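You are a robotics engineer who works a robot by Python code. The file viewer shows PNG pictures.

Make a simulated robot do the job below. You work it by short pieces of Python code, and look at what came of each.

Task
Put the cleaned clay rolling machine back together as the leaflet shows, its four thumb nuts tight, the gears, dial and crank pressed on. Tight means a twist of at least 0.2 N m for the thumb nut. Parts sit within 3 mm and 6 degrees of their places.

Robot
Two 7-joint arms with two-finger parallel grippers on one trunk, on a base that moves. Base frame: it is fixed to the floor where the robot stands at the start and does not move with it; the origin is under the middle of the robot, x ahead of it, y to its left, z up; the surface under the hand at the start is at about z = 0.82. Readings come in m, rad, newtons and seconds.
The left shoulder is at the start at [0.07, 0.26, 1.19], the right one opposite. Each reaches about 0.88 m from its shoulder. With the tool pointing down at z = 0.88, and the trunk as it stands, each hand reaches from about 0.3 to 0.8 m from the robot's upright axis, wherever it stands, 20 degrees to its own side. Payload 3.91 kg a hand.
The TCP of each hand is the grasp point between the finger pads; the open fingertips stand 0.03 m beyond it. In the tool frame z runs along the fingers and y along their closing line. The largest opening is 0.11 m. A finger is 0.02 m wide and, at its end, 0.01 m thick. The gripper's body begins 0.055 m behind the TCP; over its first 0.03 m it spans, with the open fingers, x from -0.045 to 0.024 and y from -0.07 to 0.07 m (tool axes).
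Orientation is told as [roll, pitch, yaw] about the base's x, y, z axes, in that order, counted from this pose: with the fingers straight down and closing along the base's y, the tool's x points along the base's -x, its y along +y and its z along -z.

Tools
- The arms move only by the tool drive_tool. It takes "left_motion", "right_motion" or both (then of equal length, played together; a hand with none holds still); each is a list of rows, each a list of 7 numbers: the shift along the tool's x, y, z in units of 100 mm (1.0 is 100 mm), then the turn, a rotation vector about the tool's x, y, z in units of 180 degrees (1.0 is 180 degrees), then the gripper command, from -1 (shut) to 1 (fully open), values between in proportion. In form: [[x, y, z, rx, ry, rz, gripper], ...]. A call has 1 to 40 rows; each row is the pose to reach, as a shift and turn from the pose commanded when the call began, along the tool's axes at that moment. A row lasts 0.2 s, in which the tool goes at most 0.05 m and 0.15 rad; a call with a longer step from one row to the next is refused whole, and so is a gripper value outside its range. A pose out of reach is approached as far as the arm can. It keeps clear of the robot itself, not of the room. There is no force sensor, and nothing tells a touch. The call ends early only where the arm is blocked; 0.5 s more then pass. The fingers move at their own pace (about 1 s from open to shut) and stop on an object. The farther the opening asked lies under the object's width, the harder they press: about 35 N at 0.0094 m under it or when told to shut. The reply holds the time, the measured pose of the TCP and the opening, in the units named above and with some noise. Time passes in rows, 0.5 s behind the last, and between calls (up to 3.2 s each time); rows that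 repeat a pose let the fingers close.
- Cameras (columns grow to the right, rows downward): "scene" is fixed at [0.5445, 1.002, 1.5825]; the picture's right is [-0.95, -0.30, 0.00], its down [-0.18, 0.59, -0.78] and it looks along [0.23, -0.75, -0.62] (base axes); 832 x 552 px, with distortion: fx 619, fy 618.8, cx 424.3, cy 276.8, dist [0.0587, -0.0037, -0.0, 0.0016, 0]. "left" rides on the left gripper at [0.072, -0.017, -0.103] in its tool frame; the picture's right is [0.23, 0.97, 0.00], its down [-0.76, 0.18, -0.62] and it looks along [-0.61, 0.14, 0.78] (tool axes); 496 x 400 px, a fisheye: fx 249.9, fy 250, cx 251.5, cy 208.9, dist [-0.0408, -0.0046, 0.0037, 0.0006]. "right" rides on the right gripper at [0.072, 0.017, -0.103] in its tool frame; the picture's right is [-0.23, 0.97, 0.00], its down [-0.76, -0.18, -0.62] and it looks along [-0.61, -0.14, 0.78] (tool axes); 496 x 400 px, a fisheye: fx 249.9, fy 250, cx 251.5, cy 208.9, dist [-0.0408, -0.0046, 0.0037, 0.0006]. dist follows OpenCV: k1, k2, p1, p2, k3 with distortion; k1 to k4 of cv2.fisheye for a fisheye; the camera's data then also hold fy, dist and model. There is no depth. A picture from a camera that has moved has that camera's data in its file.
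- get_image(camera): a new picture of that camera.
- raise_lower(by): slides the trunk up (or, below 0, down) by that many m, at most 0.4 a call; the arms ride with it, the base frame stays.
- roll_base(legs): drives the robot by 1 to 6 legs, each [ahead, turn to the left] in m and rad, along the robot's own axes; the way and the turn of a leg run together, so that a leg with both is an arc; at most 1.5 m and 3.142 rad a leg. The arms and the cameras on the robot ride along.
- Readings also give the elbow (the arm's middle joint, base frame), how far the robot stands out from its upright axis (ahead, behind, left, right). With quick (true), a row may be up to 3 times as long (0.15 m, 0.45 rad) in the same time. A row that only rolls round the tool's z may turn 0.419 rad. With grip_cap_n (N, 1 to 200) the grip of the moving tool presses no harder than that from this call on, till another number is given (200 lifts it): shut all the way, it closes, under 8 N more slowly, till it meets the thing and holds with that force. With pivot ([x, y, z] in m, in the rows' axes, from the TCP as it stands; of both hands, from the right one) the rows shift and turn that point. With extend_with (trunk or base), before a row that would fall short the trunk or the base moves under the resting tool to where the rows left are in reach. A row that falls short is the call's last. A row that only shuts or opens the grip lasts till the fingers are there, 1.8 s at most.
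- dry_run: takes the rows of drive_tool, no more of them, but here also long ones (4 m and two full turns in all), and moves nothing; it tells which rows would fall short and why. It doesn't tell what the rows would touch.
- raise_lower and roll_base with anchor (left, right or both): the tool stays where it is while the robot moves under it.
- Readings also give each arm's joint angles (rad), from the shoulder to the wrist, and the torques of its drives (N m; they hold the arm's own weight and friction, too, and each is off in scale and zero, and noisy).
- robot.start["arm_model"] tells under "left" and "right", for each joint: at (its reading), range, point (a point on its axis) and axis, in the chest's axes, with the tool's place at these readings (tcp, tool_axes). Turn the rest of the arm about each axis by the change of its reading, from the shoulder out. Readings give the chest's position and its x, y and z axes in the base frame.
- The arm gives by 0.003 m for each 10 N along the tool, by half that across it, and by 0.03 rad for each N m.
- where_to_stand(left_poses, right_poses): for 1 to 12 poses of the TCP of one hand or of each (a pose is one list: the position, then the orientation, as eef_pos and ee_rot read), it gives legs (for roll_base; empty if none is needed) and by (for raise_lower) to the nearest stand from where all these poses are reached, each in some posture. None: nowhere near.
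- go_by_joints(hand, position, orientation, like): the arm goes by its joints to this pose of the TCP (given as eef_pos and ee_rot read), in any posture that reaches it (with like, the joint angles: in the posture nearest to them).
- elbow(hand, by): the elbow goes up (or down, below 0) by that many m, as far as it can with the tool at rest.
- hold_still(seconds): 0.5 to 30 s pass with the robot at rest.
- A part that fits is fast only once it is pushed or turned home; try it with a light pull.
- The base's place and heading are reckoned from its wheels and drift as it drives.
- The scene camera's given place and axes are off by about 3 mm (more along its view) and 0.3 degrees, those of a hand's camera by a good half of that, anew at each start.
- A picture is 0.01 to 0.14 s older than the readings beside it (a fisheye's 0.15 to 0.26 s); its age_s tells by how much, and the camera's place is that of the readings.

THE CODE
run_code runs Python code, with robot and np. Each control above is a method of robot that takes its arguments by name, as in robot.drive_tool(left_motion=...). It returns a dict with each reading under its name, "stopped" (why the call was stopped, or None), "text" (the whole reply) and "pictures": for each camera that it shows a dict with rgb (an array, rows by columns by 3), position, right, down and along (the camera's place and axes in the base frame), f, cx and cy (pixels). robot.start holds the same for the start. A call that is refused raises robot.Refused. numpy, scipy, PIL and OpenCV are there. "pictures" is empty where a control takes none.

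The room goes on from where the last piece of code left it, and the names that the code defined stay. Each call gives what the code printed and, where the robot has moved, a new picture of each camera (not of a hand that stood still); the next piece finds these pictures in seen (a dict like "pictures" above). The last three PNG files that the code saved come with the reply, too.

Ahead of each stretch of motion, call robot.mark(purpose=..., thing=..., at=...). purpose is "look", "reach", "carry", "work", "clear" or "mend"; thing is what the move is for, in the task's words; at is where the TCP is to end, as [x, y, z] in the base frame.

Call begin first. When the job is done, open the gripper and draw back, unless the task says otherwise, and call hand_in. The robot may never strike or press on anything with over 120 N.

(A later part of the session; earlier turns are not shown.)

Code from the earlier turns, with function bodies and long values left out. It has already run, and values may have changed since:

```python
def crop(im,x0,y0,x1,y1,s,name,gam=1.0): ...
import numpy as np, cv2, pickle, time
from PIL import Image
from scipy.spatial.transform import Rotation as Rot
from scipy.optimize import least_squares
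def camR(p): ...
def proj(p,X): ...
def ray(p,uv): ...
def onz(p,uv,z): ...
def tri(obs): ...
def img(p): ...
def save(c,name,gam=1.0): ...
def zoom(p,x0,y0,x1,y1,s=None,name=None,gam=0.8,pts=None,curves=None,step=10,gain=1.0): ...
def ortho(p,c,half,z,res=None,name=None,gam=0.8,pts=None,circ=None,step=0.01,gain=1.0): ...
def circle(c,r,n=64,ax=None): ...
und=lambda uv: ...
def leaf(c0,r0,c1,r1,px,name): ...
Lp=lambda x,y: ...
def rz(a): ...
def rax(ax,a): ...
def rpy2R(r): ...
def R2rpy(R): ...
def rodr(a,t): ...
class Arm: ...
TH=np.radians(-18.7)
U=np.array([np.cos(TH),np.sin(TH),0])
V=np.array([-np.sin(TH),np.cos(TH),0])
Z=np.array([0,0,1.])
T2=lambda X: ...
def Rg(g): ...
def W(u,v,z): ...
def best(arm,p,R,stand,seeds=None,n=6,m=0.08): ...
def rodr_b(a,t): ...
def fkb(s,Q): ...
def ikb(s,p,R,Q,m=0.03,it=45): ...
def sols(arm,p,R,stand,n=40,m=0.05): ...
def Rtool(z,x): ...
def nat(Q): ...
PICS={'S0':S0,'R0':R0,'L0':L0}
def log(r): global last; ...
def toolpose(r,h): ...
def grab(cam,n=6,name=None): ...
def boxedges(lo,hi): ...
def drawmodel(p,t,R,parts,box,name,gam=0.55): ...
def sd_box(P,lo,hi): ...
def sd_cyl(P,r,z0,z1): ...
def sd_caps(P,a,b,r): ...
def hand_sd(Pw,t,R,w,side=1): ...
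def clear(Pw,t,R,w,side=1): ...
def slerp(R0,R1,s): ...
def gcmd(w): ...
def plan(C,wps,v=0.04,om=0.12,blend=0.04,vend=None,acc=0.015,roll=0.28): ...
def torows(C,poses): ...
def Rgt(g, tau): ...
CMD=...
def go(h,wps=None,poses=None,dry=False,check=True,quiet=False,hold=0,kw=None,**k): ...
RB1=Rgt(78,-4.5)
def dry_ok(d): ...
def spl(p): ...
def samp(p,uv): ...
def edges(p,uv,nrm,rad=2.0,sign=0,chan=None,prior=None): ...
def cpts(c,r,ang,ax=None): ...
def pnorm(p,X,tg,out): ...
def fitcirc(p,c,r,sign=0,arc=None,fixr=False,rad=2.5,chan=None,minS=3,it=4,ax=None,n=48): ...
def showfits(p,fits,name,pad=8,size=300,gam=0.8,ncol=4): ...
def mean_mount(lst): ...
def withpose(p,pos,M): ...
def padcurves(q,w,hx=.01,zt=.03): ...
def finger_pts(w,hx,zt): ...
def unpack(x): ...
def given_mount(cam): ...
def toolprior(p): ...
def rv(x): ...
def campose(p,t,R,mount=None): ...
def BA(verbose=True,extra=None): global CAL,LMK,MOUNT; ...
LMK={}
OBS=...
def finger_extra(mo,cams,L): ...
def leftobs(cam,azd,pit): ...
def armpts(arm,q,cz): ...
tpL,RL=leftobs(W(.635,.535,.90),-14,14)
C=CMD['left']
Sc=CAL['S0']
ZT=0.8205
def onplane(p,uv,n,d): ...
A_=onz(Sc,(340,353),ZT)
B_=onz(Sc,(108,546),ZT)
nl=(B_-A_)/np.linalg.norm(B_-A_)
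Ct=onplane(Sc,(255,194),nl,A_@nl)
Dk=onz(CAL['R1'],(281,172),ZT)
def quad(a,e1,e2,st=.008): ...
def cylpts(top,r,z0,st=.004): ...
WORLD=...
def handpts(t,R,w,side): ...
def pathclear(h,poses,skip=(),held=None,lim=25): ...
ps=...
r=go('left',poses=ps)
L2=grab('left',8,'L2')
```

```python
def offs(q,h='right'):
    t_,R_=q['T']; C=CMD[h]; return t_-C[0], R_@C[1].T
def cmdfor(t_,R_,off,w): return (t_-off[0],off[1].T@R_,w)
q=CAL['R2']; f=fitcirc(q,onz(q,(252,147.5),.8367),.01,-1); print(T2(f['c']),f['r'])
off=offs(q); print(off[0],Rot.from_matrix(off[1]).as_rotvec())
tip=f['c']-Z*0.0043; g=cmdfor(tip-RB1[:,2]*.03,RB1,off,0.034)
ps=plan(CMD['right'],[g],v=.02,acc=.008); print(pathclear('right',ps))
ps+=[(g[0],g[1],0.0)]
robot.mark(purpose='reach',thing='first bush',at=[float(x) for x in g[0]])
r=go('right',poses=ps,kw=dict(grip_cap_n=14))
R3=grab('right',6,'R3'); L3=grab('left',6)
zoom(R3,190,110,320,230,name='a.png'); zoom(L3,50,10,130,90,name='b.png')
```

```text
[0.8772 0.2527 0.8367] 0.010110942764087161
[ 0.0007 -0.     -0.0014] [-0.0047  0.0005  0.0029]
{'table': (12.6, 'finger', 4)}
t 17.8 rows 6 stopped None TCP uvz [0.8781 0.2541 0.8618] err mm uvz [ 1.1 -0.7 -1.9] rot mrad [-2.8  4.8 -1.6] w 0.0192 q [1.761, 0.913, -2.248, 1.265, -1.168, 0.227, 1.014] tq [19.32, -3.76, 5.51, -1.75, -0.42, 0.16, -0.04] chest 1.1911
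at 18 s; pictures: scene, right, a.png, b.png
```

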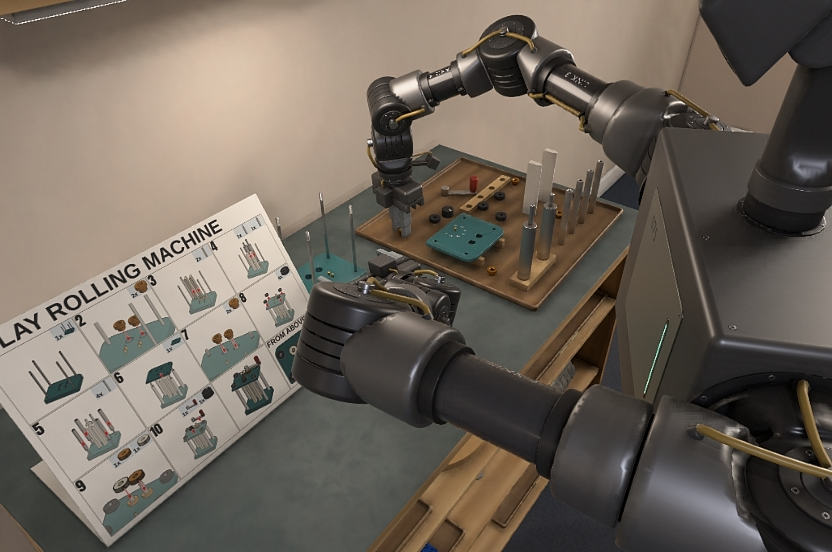

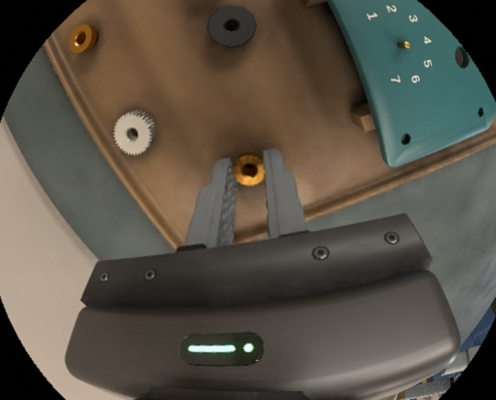

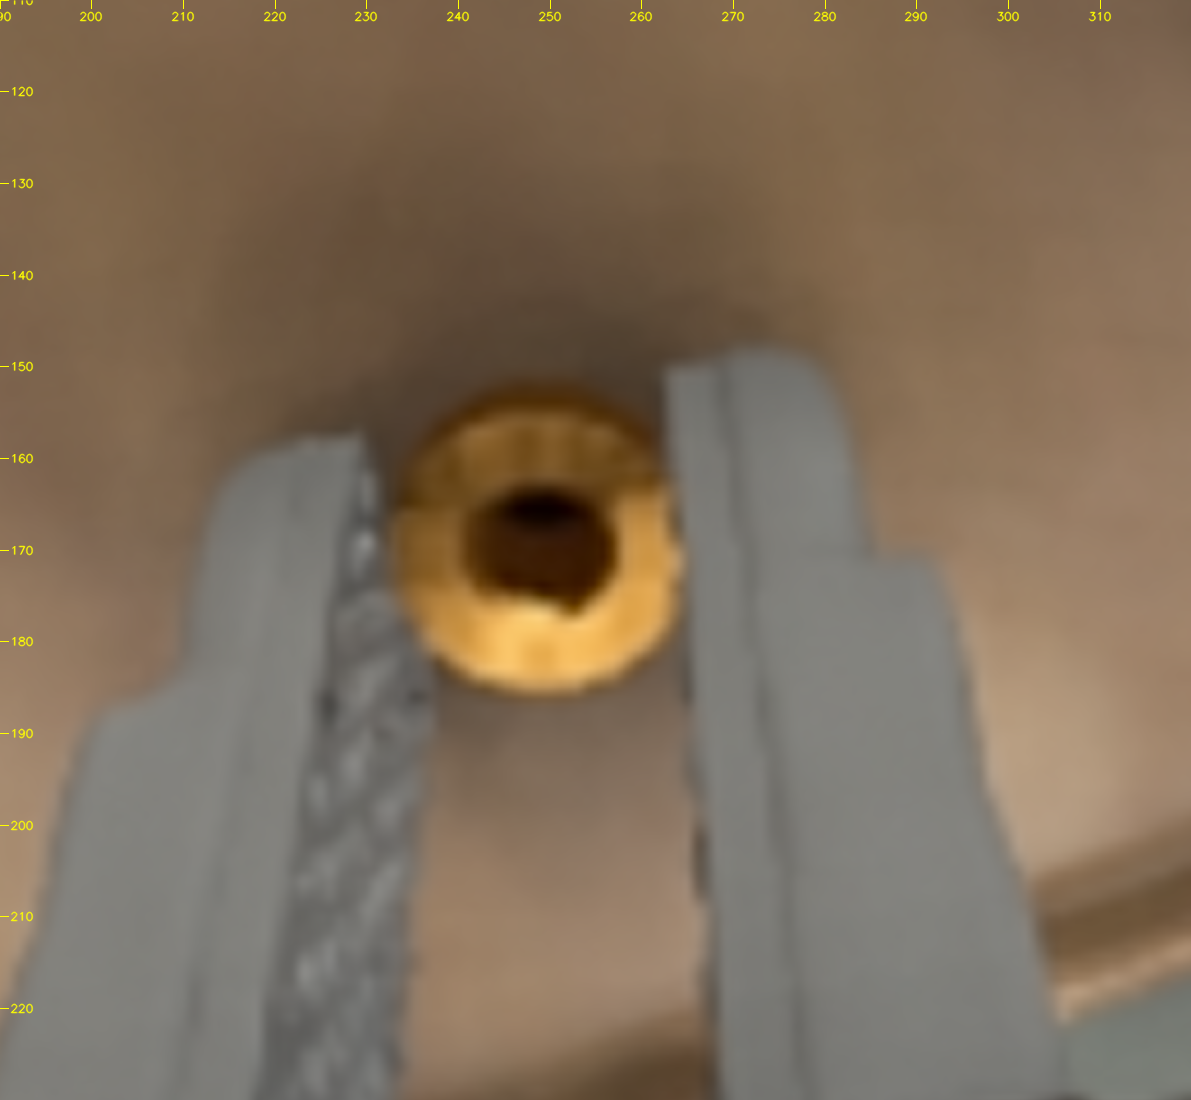

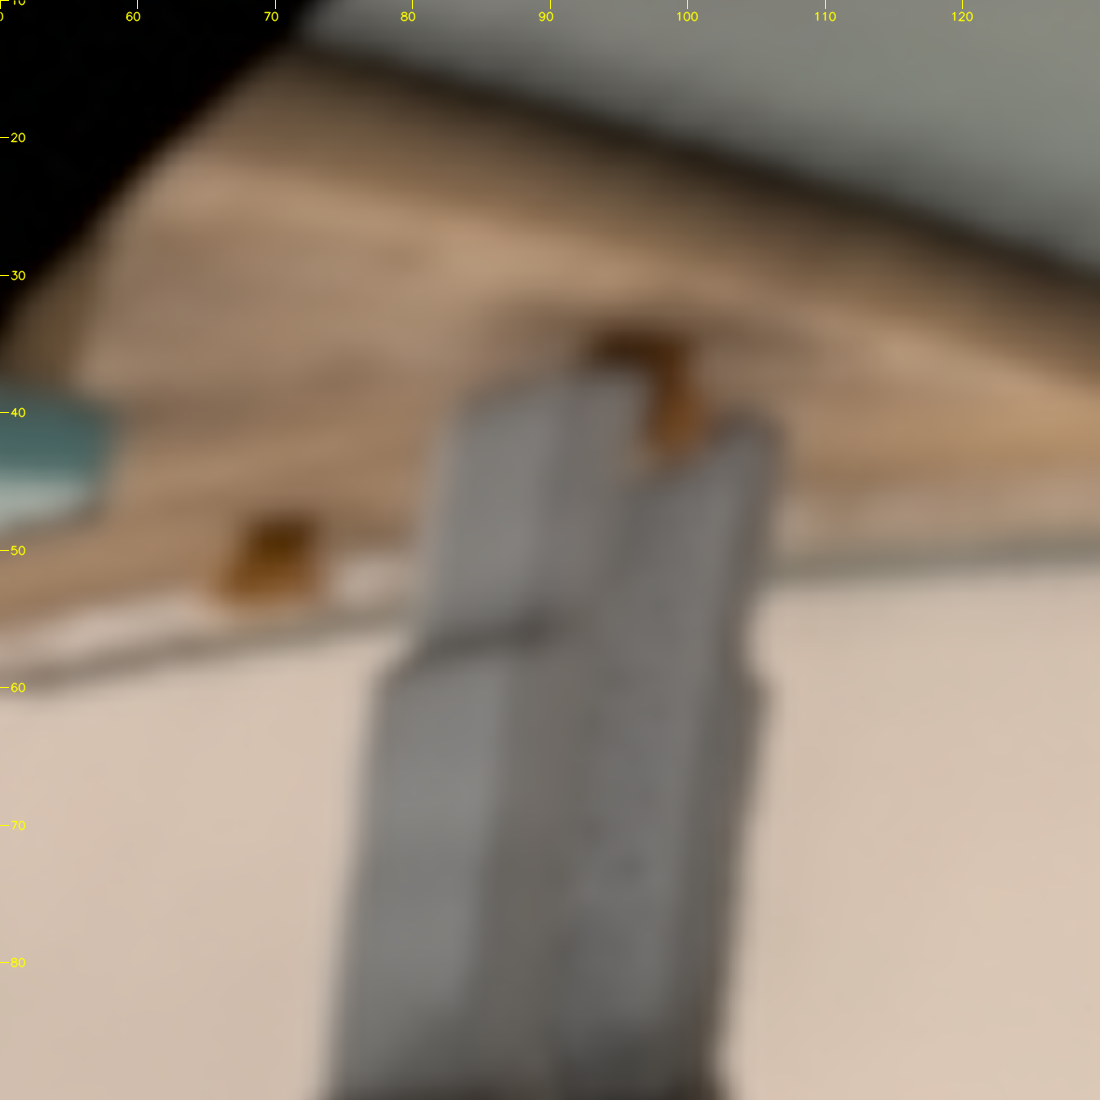

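```python
CIRC={'bushD':(.010,0),'gearW':(.0041,1),'nut4':(.0039,1),'c4':(.0034,1),'c1':(.0034,1),'c2':(.0034,1),'c3':(.0034,1),'h1':(.0072,1),'h2':(.0072,1),'hR':(.0072,1),'hL':(.0072,1)}
def prior_cam(p): return campose(p,*toolprior(p))
def observe(name,keys,sig=.25,q=None,show='o.png',rad=2.5):
    p=PICS[name]; q=q or prior_cam(p); Fs={}
    for k in keys:
        r_,sg=CIRC[k][:2]; f=fitcirc(q,LMK[k],r_,sg,rad=rad); f['p']=q; Fs[k]=f
        print(k,'d px',np.round(f['uv']-proj(q,LMK[k]),2),'r',round(f['r']*1e3,2),'rms',round(f['rms'],2),f['n'])
        OBS[:]=[o for o in OBS if not(o[0]==name and o[1]==k)]; OBS.append((name,k,f['uv'],sig))
    if show: showfits(q,Fs,show)
    return Fs
CIRC['bushD']=(.0045,1)
observe('R3',['gearW','nut4','c4','c1','h2','bushD'])
for k,uv in [('NRf',(197.7,35)),('NLf',(309,53)),('FRf',(218.2,50.7)),('NRt',(169.7,174.5)),('NLt',(269.3,203)),('FRt',(195.2,160))]:
    OBS.append(('L2',k,np.array(uv),.9))
OBS.append(('S0','FRt',np.array((320.5,192.5)),.7))
x,ix,sd=BA(1,finger_extra)
q=CAL['R3']; t_,R_=q['T']
def heldcirc(q,c,r,arc,sign=0,ax=None,**k):
    """circle of known radius: slide along the view ray until the radius fits"""
    for i in range(3):
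        f=fitcirc(q,c,r,sign,arc=arc,ax=ax,**k); c=q['position']+(f['c']-q['position'])*r/f['r']
    f['c']=c; return f
f=fitcirc(q,LMK['bushC'],.0101,-1,arc=[-65,65,125,235]); print(T2(f['c']),f['r'],f['rms'],'tool',R_.T@(f['c']-t_))
f2=heldcirc(q,LMK['bushC'],.0101,[-65,65,125,235],-1); print(T2(f2['c']),'tool',R_.T@(f2['c']-t_))
zoom(q,220,140,280,200,name='a.png',curves=[f['curve'],proj(q,circle(f['c']-Z*.005,.0101)),proj(q,circle(f['c']-Z*.012,.007))])
for k in ('hR','hL','NRt','NLt','FLt','FRt','NRf','NLf','FRf'): print(k,T2(LMK[k]))
```

```text
gearW d px [-0.38 -0.73] r 4.25 rms 0.09 47
nut4 d px [-1.04 -1.17] r 3.79 rms 0.19 47
c4 d px [-0.66 -1.42] r 3.5 rms 0.09 47
c1 d px [-0.32 -1.55] r 3.38 rms 0.08 48
h2 d px [-0.67 -1.57] r 7.13 rms 0.1 45
bushD d px [-0.59 -0.21] r 4.27 rms 0.13 47
cost 63.873259354033756 dof 432
right [ 0.96 -0.4  -1.01 -1.32  1.75  3.79] +- [0.28 0.23 0.47 1.28 1.53 1.34]
left [ 1.34  1.04 -1.78  0.16  0.31  3.13] +- [0.84 0.82 1.   1.93 1.95 1.81]
scene [ 3.43 -5.27 -0.6   2.16 -1.89  4.32] +- [2.45 2.36 2.45 1.97 2.14 1.92]
odo [-3.81  2.35  3.52] +- [1.06 0.9  2.53]
L0 rms 0.24 [ 0.   0.2  0.1 -0.  -0.3  0.7] []
L2 rms 0.24 [-0.1  0.  -0.2  0.1  0.1 -0. ] []
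R0 rms 0.16 [-0.1 -0.1 -0.  -0.4 -0.  -0. ] []
R1 rms 0.15 [ 0.2 -0.1  0.1  0.3 -0.6  0.3] []
R2 rms 0.07 [-0.1 -0.3 -0.2 -0.1  0.1  0.6] []
R3 rms 0.04 [ 0.1  0.4  0.2  0.1  0.1 -0.7] []
S0 rms 0.22  []
[0.8778 0.2522 0.8369] 0.010023625983054433 0.11319823950379292 tool [ 0.0007 -0.0003  0.0251]
[0.878  0.2527 0.8359] tool [ 0.0002 -0.0004  0.0261]
hR [0.9224 0.4612 0.8378]
hL [0.9232 0.4895 0.8379]
NRt [0.8621 0.4219 0.9875]
NLt [0.863  0.53   0.9886]
FLt [0.9362 0.5283 0.9875]
FRt [0.9353 0.4203 0.9867]
NRf [0.8604 0.4232 0.8386]
NLf [0.8614 0.5305 0.8389]
FRf [0.9331 0.4215 0.8388]
at 18 s; pictures: o.png, a.png
```

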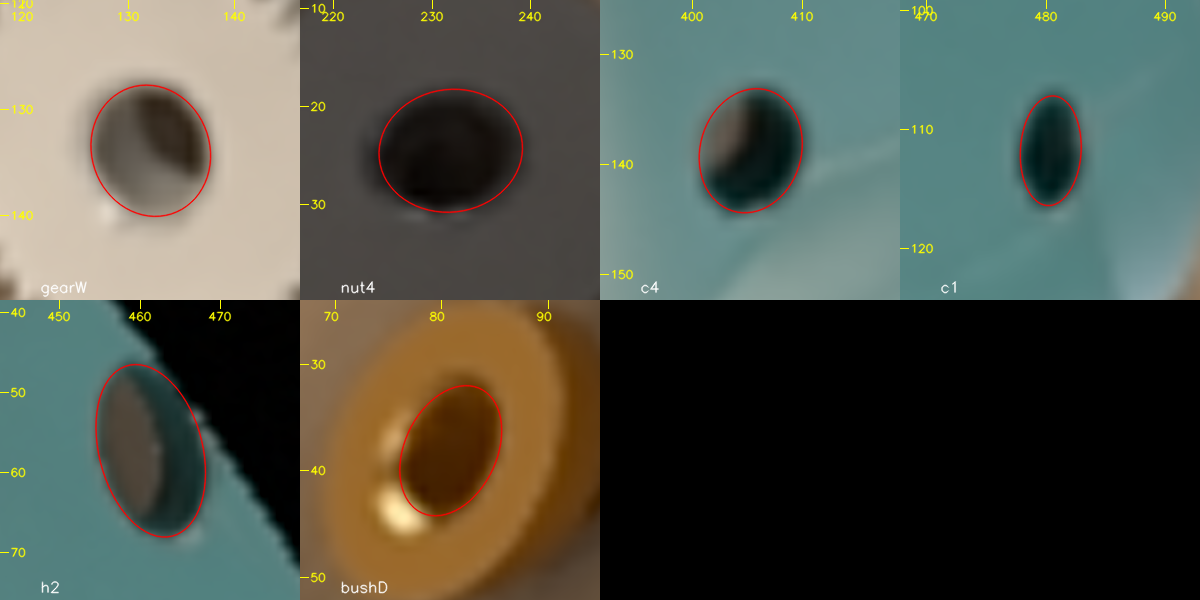

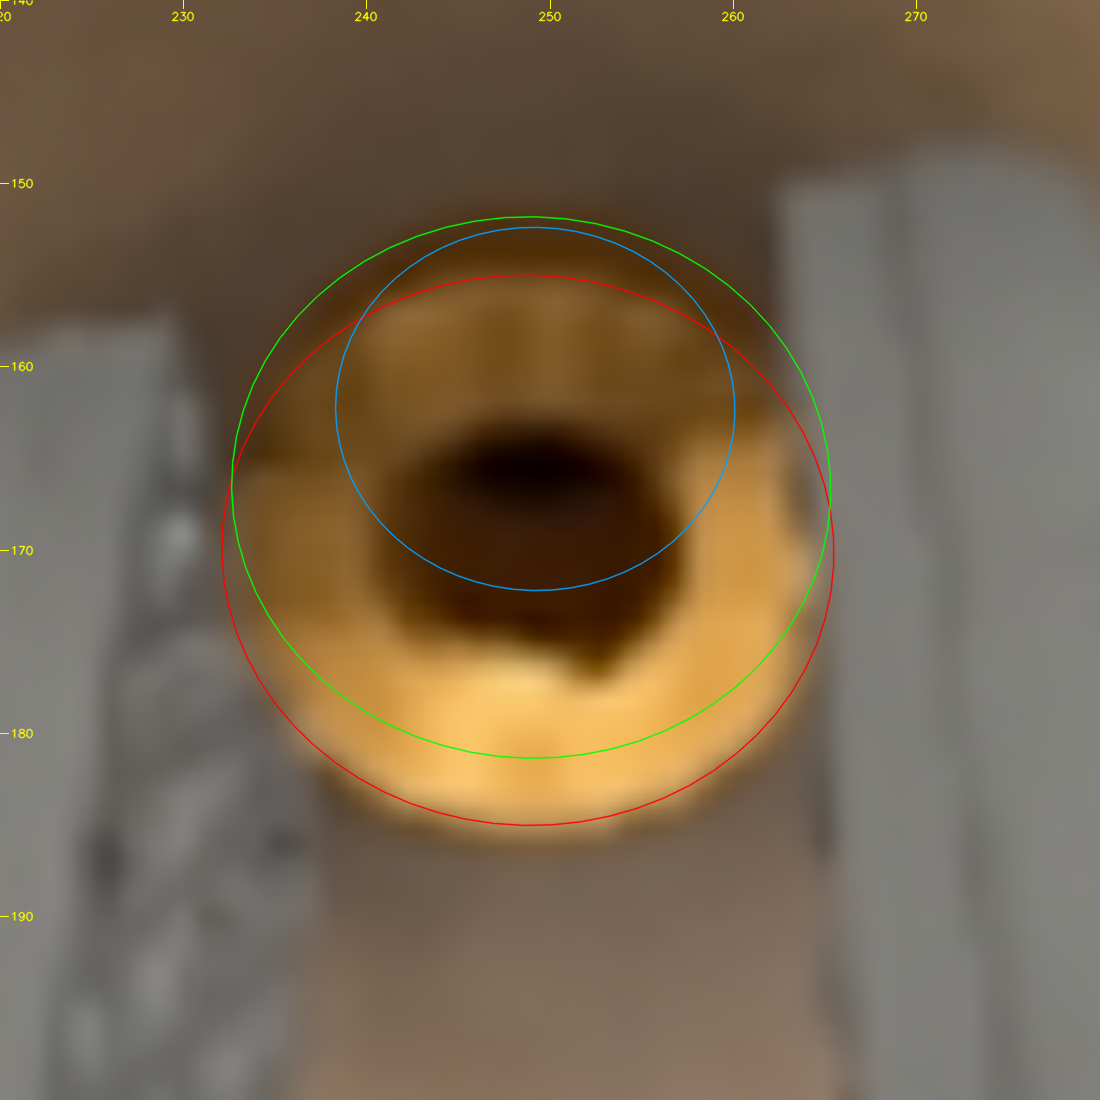

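```python
hb=R_.T@(f['c']-t_); off=offs(q); C=CMD['right']
ZB=0.8378
def toolfor(X,Rt,hv): return X-Rt@hv
g=cmdfor(toolfor(np.r_[LMK['hR'][:2],ZB+.013+.04],RB1,hb),RB1,off,0.)
wps=[(np.r_[C[0][:2],0]+V*.03+Z*1.06,C[1],0.),(np.r_[g[0][:2],1.06],g[1],0.),g]
ps=plan(C,wps,blend=[.11,.04])
hc=(hb+[0,0,.003],hb+[0,0,.005],.011)
print(pathclear('right',ps,held=hc,skip=('table',)))
robot.mark(purpose='carry',thing='first bush to the right seat of the base plate',at=[float(x) for x in g[0]-Z*.047])
r=go('right',poses=ps)
R4=grab('right',6,'R4'); L4=grab('left',6,'L4')
zoom(R4,130,0,430,260,name='a.png',step=20); zoom(L4,170,10,340,140,name='b.png')
```

```text
{'FL': (13.0, 'bump', 14), 'FR': (16.7, 'body', 13), 'NL': (23.9, 'body', 14)}
t 21.4 rows 15 stopped None TCP uvz [0.9212 0.4632 0.9165] err mm uvz [-0.2 -0.7 -1.1] rot mrad [-1.3 -0.9  1.3] w 0.0192 q [1.761, 0.387, -2.3, 0.888, -1.222, 0.506, 1.162] tq [26.53, -1.21, 3.89, -3.18, -0.52, 0.17, -0.09] chest 1.1919
at 21 s; pictures: scene, right, a.png, b.png
```

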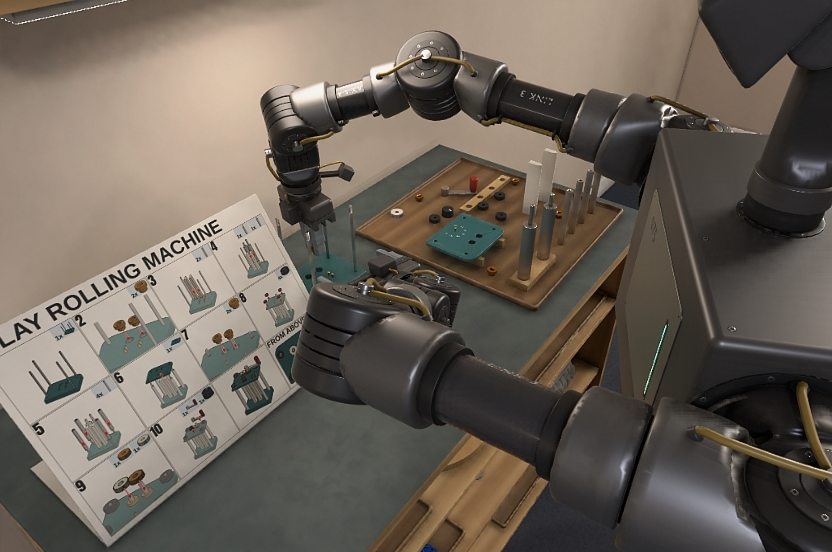

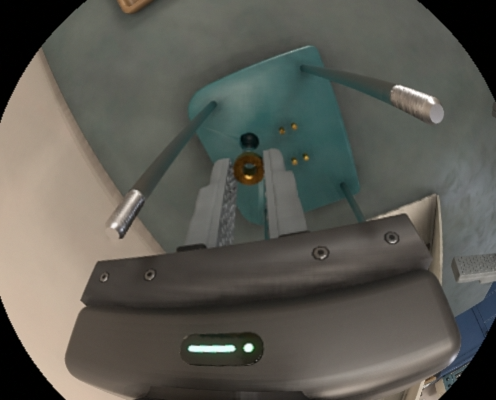

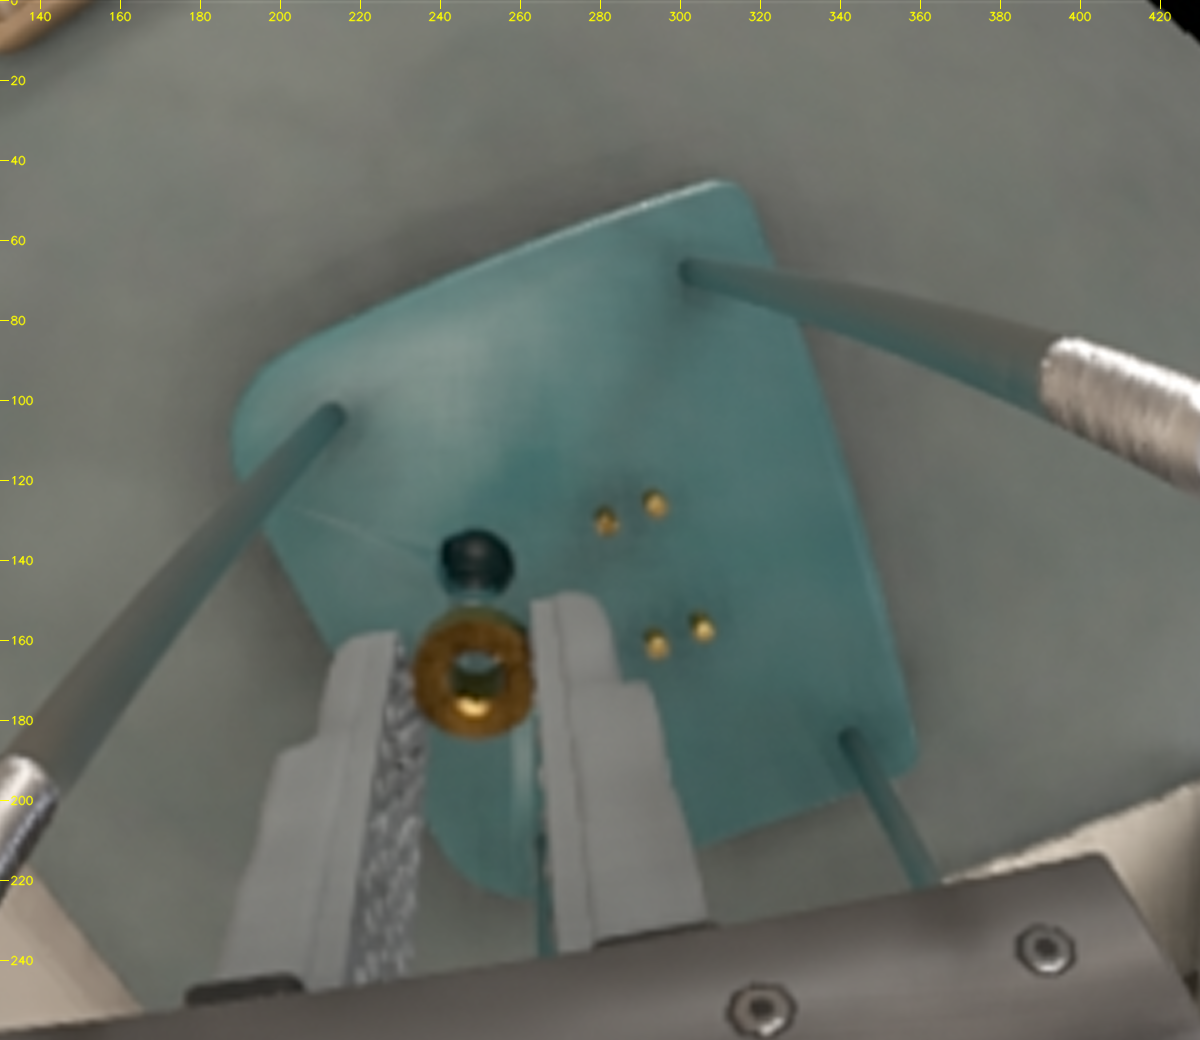

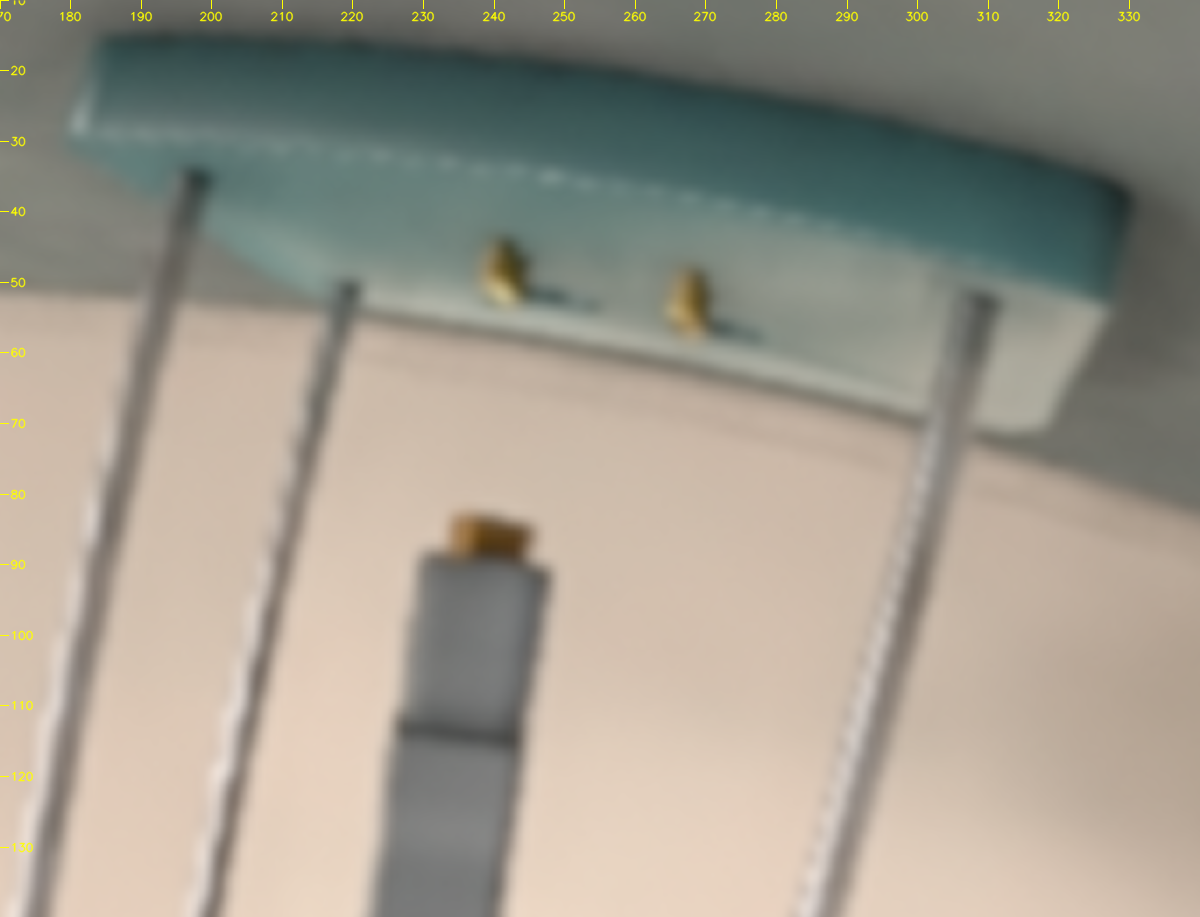

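```python
lib6=r'''
def e_circ(c,r,cam,arc=None,n=24,ax=None,sg=0):
    c=np.asarray(c,float); A=np.eye(3) if ax is None else ax; dv=A.T@(c-cam); a0=np.arctan2(dv[1],dv[0])
    ang=a0+(np.linspace(0,2*np.pi,n,endpoint=False) if arc is None else np.radians(np.concatenate([np.linspace(a,b,max(3,int(n*(b-a)/360))) for a,b in np.reshape(arc,(-1,2))])))
    return cpts(c,r,ang,A)+(sg,)
def e_line(a,b,out,n=12,sg=0):
    a=np.asarray(a,float);b=np.asarray(b,float); return np.linspace(a,b,n),np.tile((b-a)/np.linalg.norm(b-a),(n,1)),np.tile(np.asarray(out,float),(n,1)),sg
def e_cyl(a,b,r,cam,n=12,sg=0):
    a=np.asarray(a,float);b=np.asarray(b,float); ax=(b-a)/np.linalg.norm(b-a); d=cam-a; d=d-ax*(d@ax); D=np.linalg.norm(d); d=d/D; s=np.cross(ax,d); c=min(r/D,.99); sn=np.sqrt(1-c*c)
    X=np.linspace(a,b,n); o=np.concatenate([np.tile(d*c+s*sn,(n,1)),np.tile(d*c-s*sn,(n,1))])
    return np.concatenate([X,X])+r*o,np.tile(ax,(2*n,1)),o,sg
def hit_cyl(cam,X,c,r,z0,z1,eps=.0015):
    d=X-cam; L=np.linalg.norm(d,axis=1); o=cam[:2]-np.asarray(c)[:2]; A=(d[:,:2]**2).sum(1)+1e-12; B=d[:,:2]@o; Cc=o@o-r*r; ds=B*B-A*Cc; sq=np.sqrt(np.maximum(ds,0))
    t0=(-B-sq)/A; t1=(-B+sq)/A; dz=np.where(np.abs(d[:,2])<1e-9,1e-9,d[:,2]); ta=(z0-cam[2])/dz; tb=(z1-cam[2])/dz
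    return (ds>0)&(np.maximum(np.maximum(t0,np.minimum(ta,tb)),0)<np.minimum(np.minimum(t1,np.maximum(ta,tb)),1-eps/L))
def hit_box(cam,X,lo,hi,eps=.0005):
    d=X-cam; d=np.where(np.abs(d)<1e-9,1e-9,d); ta=(np.asarray(lo)-cam)/d; tb=(np.asarray(hi)-cam)/d
    return np.maximum(np.minimum(ta,tb).max(1),0)<np.minimum(np.maximum(ta,tb).min(1),1-eps/np.linalg.norm(d,axis=1))
def hit_hand(camw,Xw,t,R,w,m=.0012):
    c=(camw-t)@R; X=(Xw-t)@R; h=w/2; o=hit_box(c,X,(-.024-m,-.06-m,-.1),(.024+m,.06+m,-.054+m))|hit_box(c,X,(-.045-m,-.02,-.1),(-.024,.02,-.056))
    for s in (-1,1):
        for y1,z0,z1 in ((.0115,0,.03),(.016,-.07,.008)):
            ys=sorted([s*(h-m*.5),s*(h+y1+m)]); o|=hit_box(c,X,(-.01-m,ys[0],z0),(.01+m,ys[1],z1+m))
    return o
def inimg(q,uv):
    ok=(uv[:,0]>4)&(uv[:,0]<img(q).shape[1]-5)&(uv[:,1]>4)&(uv[:,1]<img(q).shape[0]-5)
    if q['model']=='fisheye': ok&=np.hypot(uv[:,0]-q['cx'],uv[:,1]-q['cy'])<245
    return ok
def efit(P,free,scene,prior=None,its=(3,2,1.2,1.2),minS=2.5,sig=.35,verbose=True):
    """scene(P) -> list of (camera, {name:(X,tangent,out,sign)}, hidden(name,X))"""
    keys=list(free); P=dict(P); P0_=dict(P); sd0=np.array([free[k] for k in keys],float); x=np.zeros(len(keys))
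    def mk(x):
        Q=dict(P0_)
        for k,v in zip(keys,x): Q[k]=P0_[k]+v
        return Q
    for rad in its:
        Dt=[]
        for q,prims,hid in scene(mk(x)):
            Xs=[];E=[];N=[];OK=[];NM=[]
            for nm,(X,tg,o,sg) in prims.items():
                uv,n=pnorm(q,X,tg,o); ok=inimg(q,uv)&~hid(nm,X)
                off=np.zeros(len(X)); S=np.zeros(len(X))
                if ok.any():
                    off[ok],S[ok]=edges(q,uv[ok],n[ok],rad,sg) if np.isscalar(sg) else edges(q,uv[ok],n[ok],rad,1,chan=sg)
                E.append(uv+off[:,None]*n);N.append(n);OK.append(np.where(ok&(S>minS),np.clip(S/10,.4,1),0));NM+=[nm]*len(X)
            Dt.append((np.concatenate(E),np.concatenate(N),np.concatenate(OK),np.array(NM)))
        def raw(x): return [((proj(q,np.concatenate([v[0] for v in prims.values()]))-E)*N).sum(1) for (q,prims,_),(E,N,ok,_n) in zip(scene(mk(x)),Dt)]
        def f(x):
            e=np.concatenate([(r*d[2])[d[2]>0] for r,d in zip(raw(x),Dt)])/sig
            e=np.sign(e)*np.sqrt(np.log1p(e*e))*.6
            return np.r_[e,x/sd0,prior(mk(x)) if prior else []]
        s=least_squares(f,x,x_scale=np.minimum(sd0,1),diff_step=None,max_nfev=15); x=s.x
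    sd=np.sqrt(np.diag(np.linalg.inv(s.jac.T@s.jac))); Q=mk(x); rs=raw(x)
    if verbose:
        print(' '.join('%s=%.2f(%.2f)'%(k,Q[k],e) for k,e in zip(keys,sd)))
        if verbose>1:
            for r,d in zip(rs,Dt): print('  ',' '.join('%s:%d/%.2f/%.2f'%(n,(m:=(d[3]==n)&(d[2]>0)).sum(),np.median(r[m]),np.median(np.abs(r[m]))) for n in dict.fromkeys(d[3]) if ((d[3]==n)&(d[2]>0)).any()))
    efit.sc=scene(Q); efit.D=Dt; efit.sd=dict(zip(keys,sd))
    return Q
def showefit(i,name,box=None,gam=.8,gain=1.):
    q,prims,_=efit.sc[i]; E,N,ok,_n=efit.D[i]; uv=proj(q,np.concatenate([v[0] for v in prims.values()])); g=ok>0
    if box is None: box=(*(uv[g].min(0)-12),*(uv[g].max(0)+12))
    x0,y0,x1,y1=box; s=min(1200/(x1-x0),1100/(y1-y0)); c=zoom(q,*box,gam=gam,gain=gain,step=20 if x1-x0>200 else 10)
    for a,e,n,o in zip(uv,E,N,g):
        t=np.array([n[1],-n[0]])*5; a=(a-[x0,y0])*s
        cv2.line(c,tuple(((a-t)*16).astype(int).tolist()),tuple(((a+t)*16).astype(int).tolist()),(255,0,0) if o else (60,60,255),1,cv2.LINE_AA,4)
        if o: cv2.circle(c,tuple((((e-[x0,y0])*s)*16).astype(int).tolist()),20,(0,255,0),-1,cv2.LINE_AA,4)
    if name: Image.fromarray(c).save(name)
    return c
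def vec(P,n,ks='xyz'): return np.array([P[n+k] for k in ks])*1e-3
def addpose(P,free,n,st,sr):
    for k in 'xyz':
        P.setdefault(n+'.'+k,0.); P.setdefault(n+'.r'+k,0.); free[n+'.'+k]=st; free[n+'.r'+k]=sr
'''
open('lib6.py','w').write(lib6); exec(lib6)
ctr=(LMK['NRt']+LMK['NLt']+LMK['FRt']+LMK['FLt'])/4
MP=dict(mu=ctr@U*1e3,mv=(ctr@V+.0005)*1e3,mz=837.8,myaw=-8.,ra=37.,rb=54.,rr=3.,ah=23.7,hb=14.,hr=7.2,ap1=-5.,ap2=-15.,pb=14.,pr=2.,ph=6.,an=-50.,af=66.,eb=68.,th=16.,ht=138.,Ht=150.)
def mframe(P): return W(P['mu'],P['mv'],P['mz'])*1e-3, rz(TH+P['myaw']*1e-3)
def Mw(P,a,b,z):
    o,Rm=mframe(P); return o+Rm@np.array([a,b,z])*1e-3
RODS={'NR':(-1,-1),'NL':(-1,1),'FR':(1,-1),'FL':(1,1)}
q=prior_cam(R4)
cs=[proj(q,circle(Mw(MP,MP['ah'],s*14,0),.0072)) for s in (-1,1)]+[proj(q,circle(Mw(MP,a,s*14,z),.002)) for s in (-1,1) for a in (-5,-15) for z in (0,6)]
cs+=[proj(q,circle(Mw(MP,37*a,54*b,z),.003)) for a,b in RODS.values() for z in (0,138,150)]
cs+=[proj(q,np.concatenate([np.linspace(Mw(MP,*a,0),Mw(MP,*b,0),20) for a,b in [((-50,-68),(-50,68)),((-50,68),(66,68)),((66,68),(66,-68)),((66,-68),(-50,-68))]]))]
zoom(q,90,20,460,260,name='a.png',curves=cs,step=20); zoom(q,230,110,320,190,name='b.png',curves=cs); zoom(q,375,65,455,135,name='c.png',curves=cs)
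```

```text
at 21 s; pictures: a.png, b.png, c.png
```

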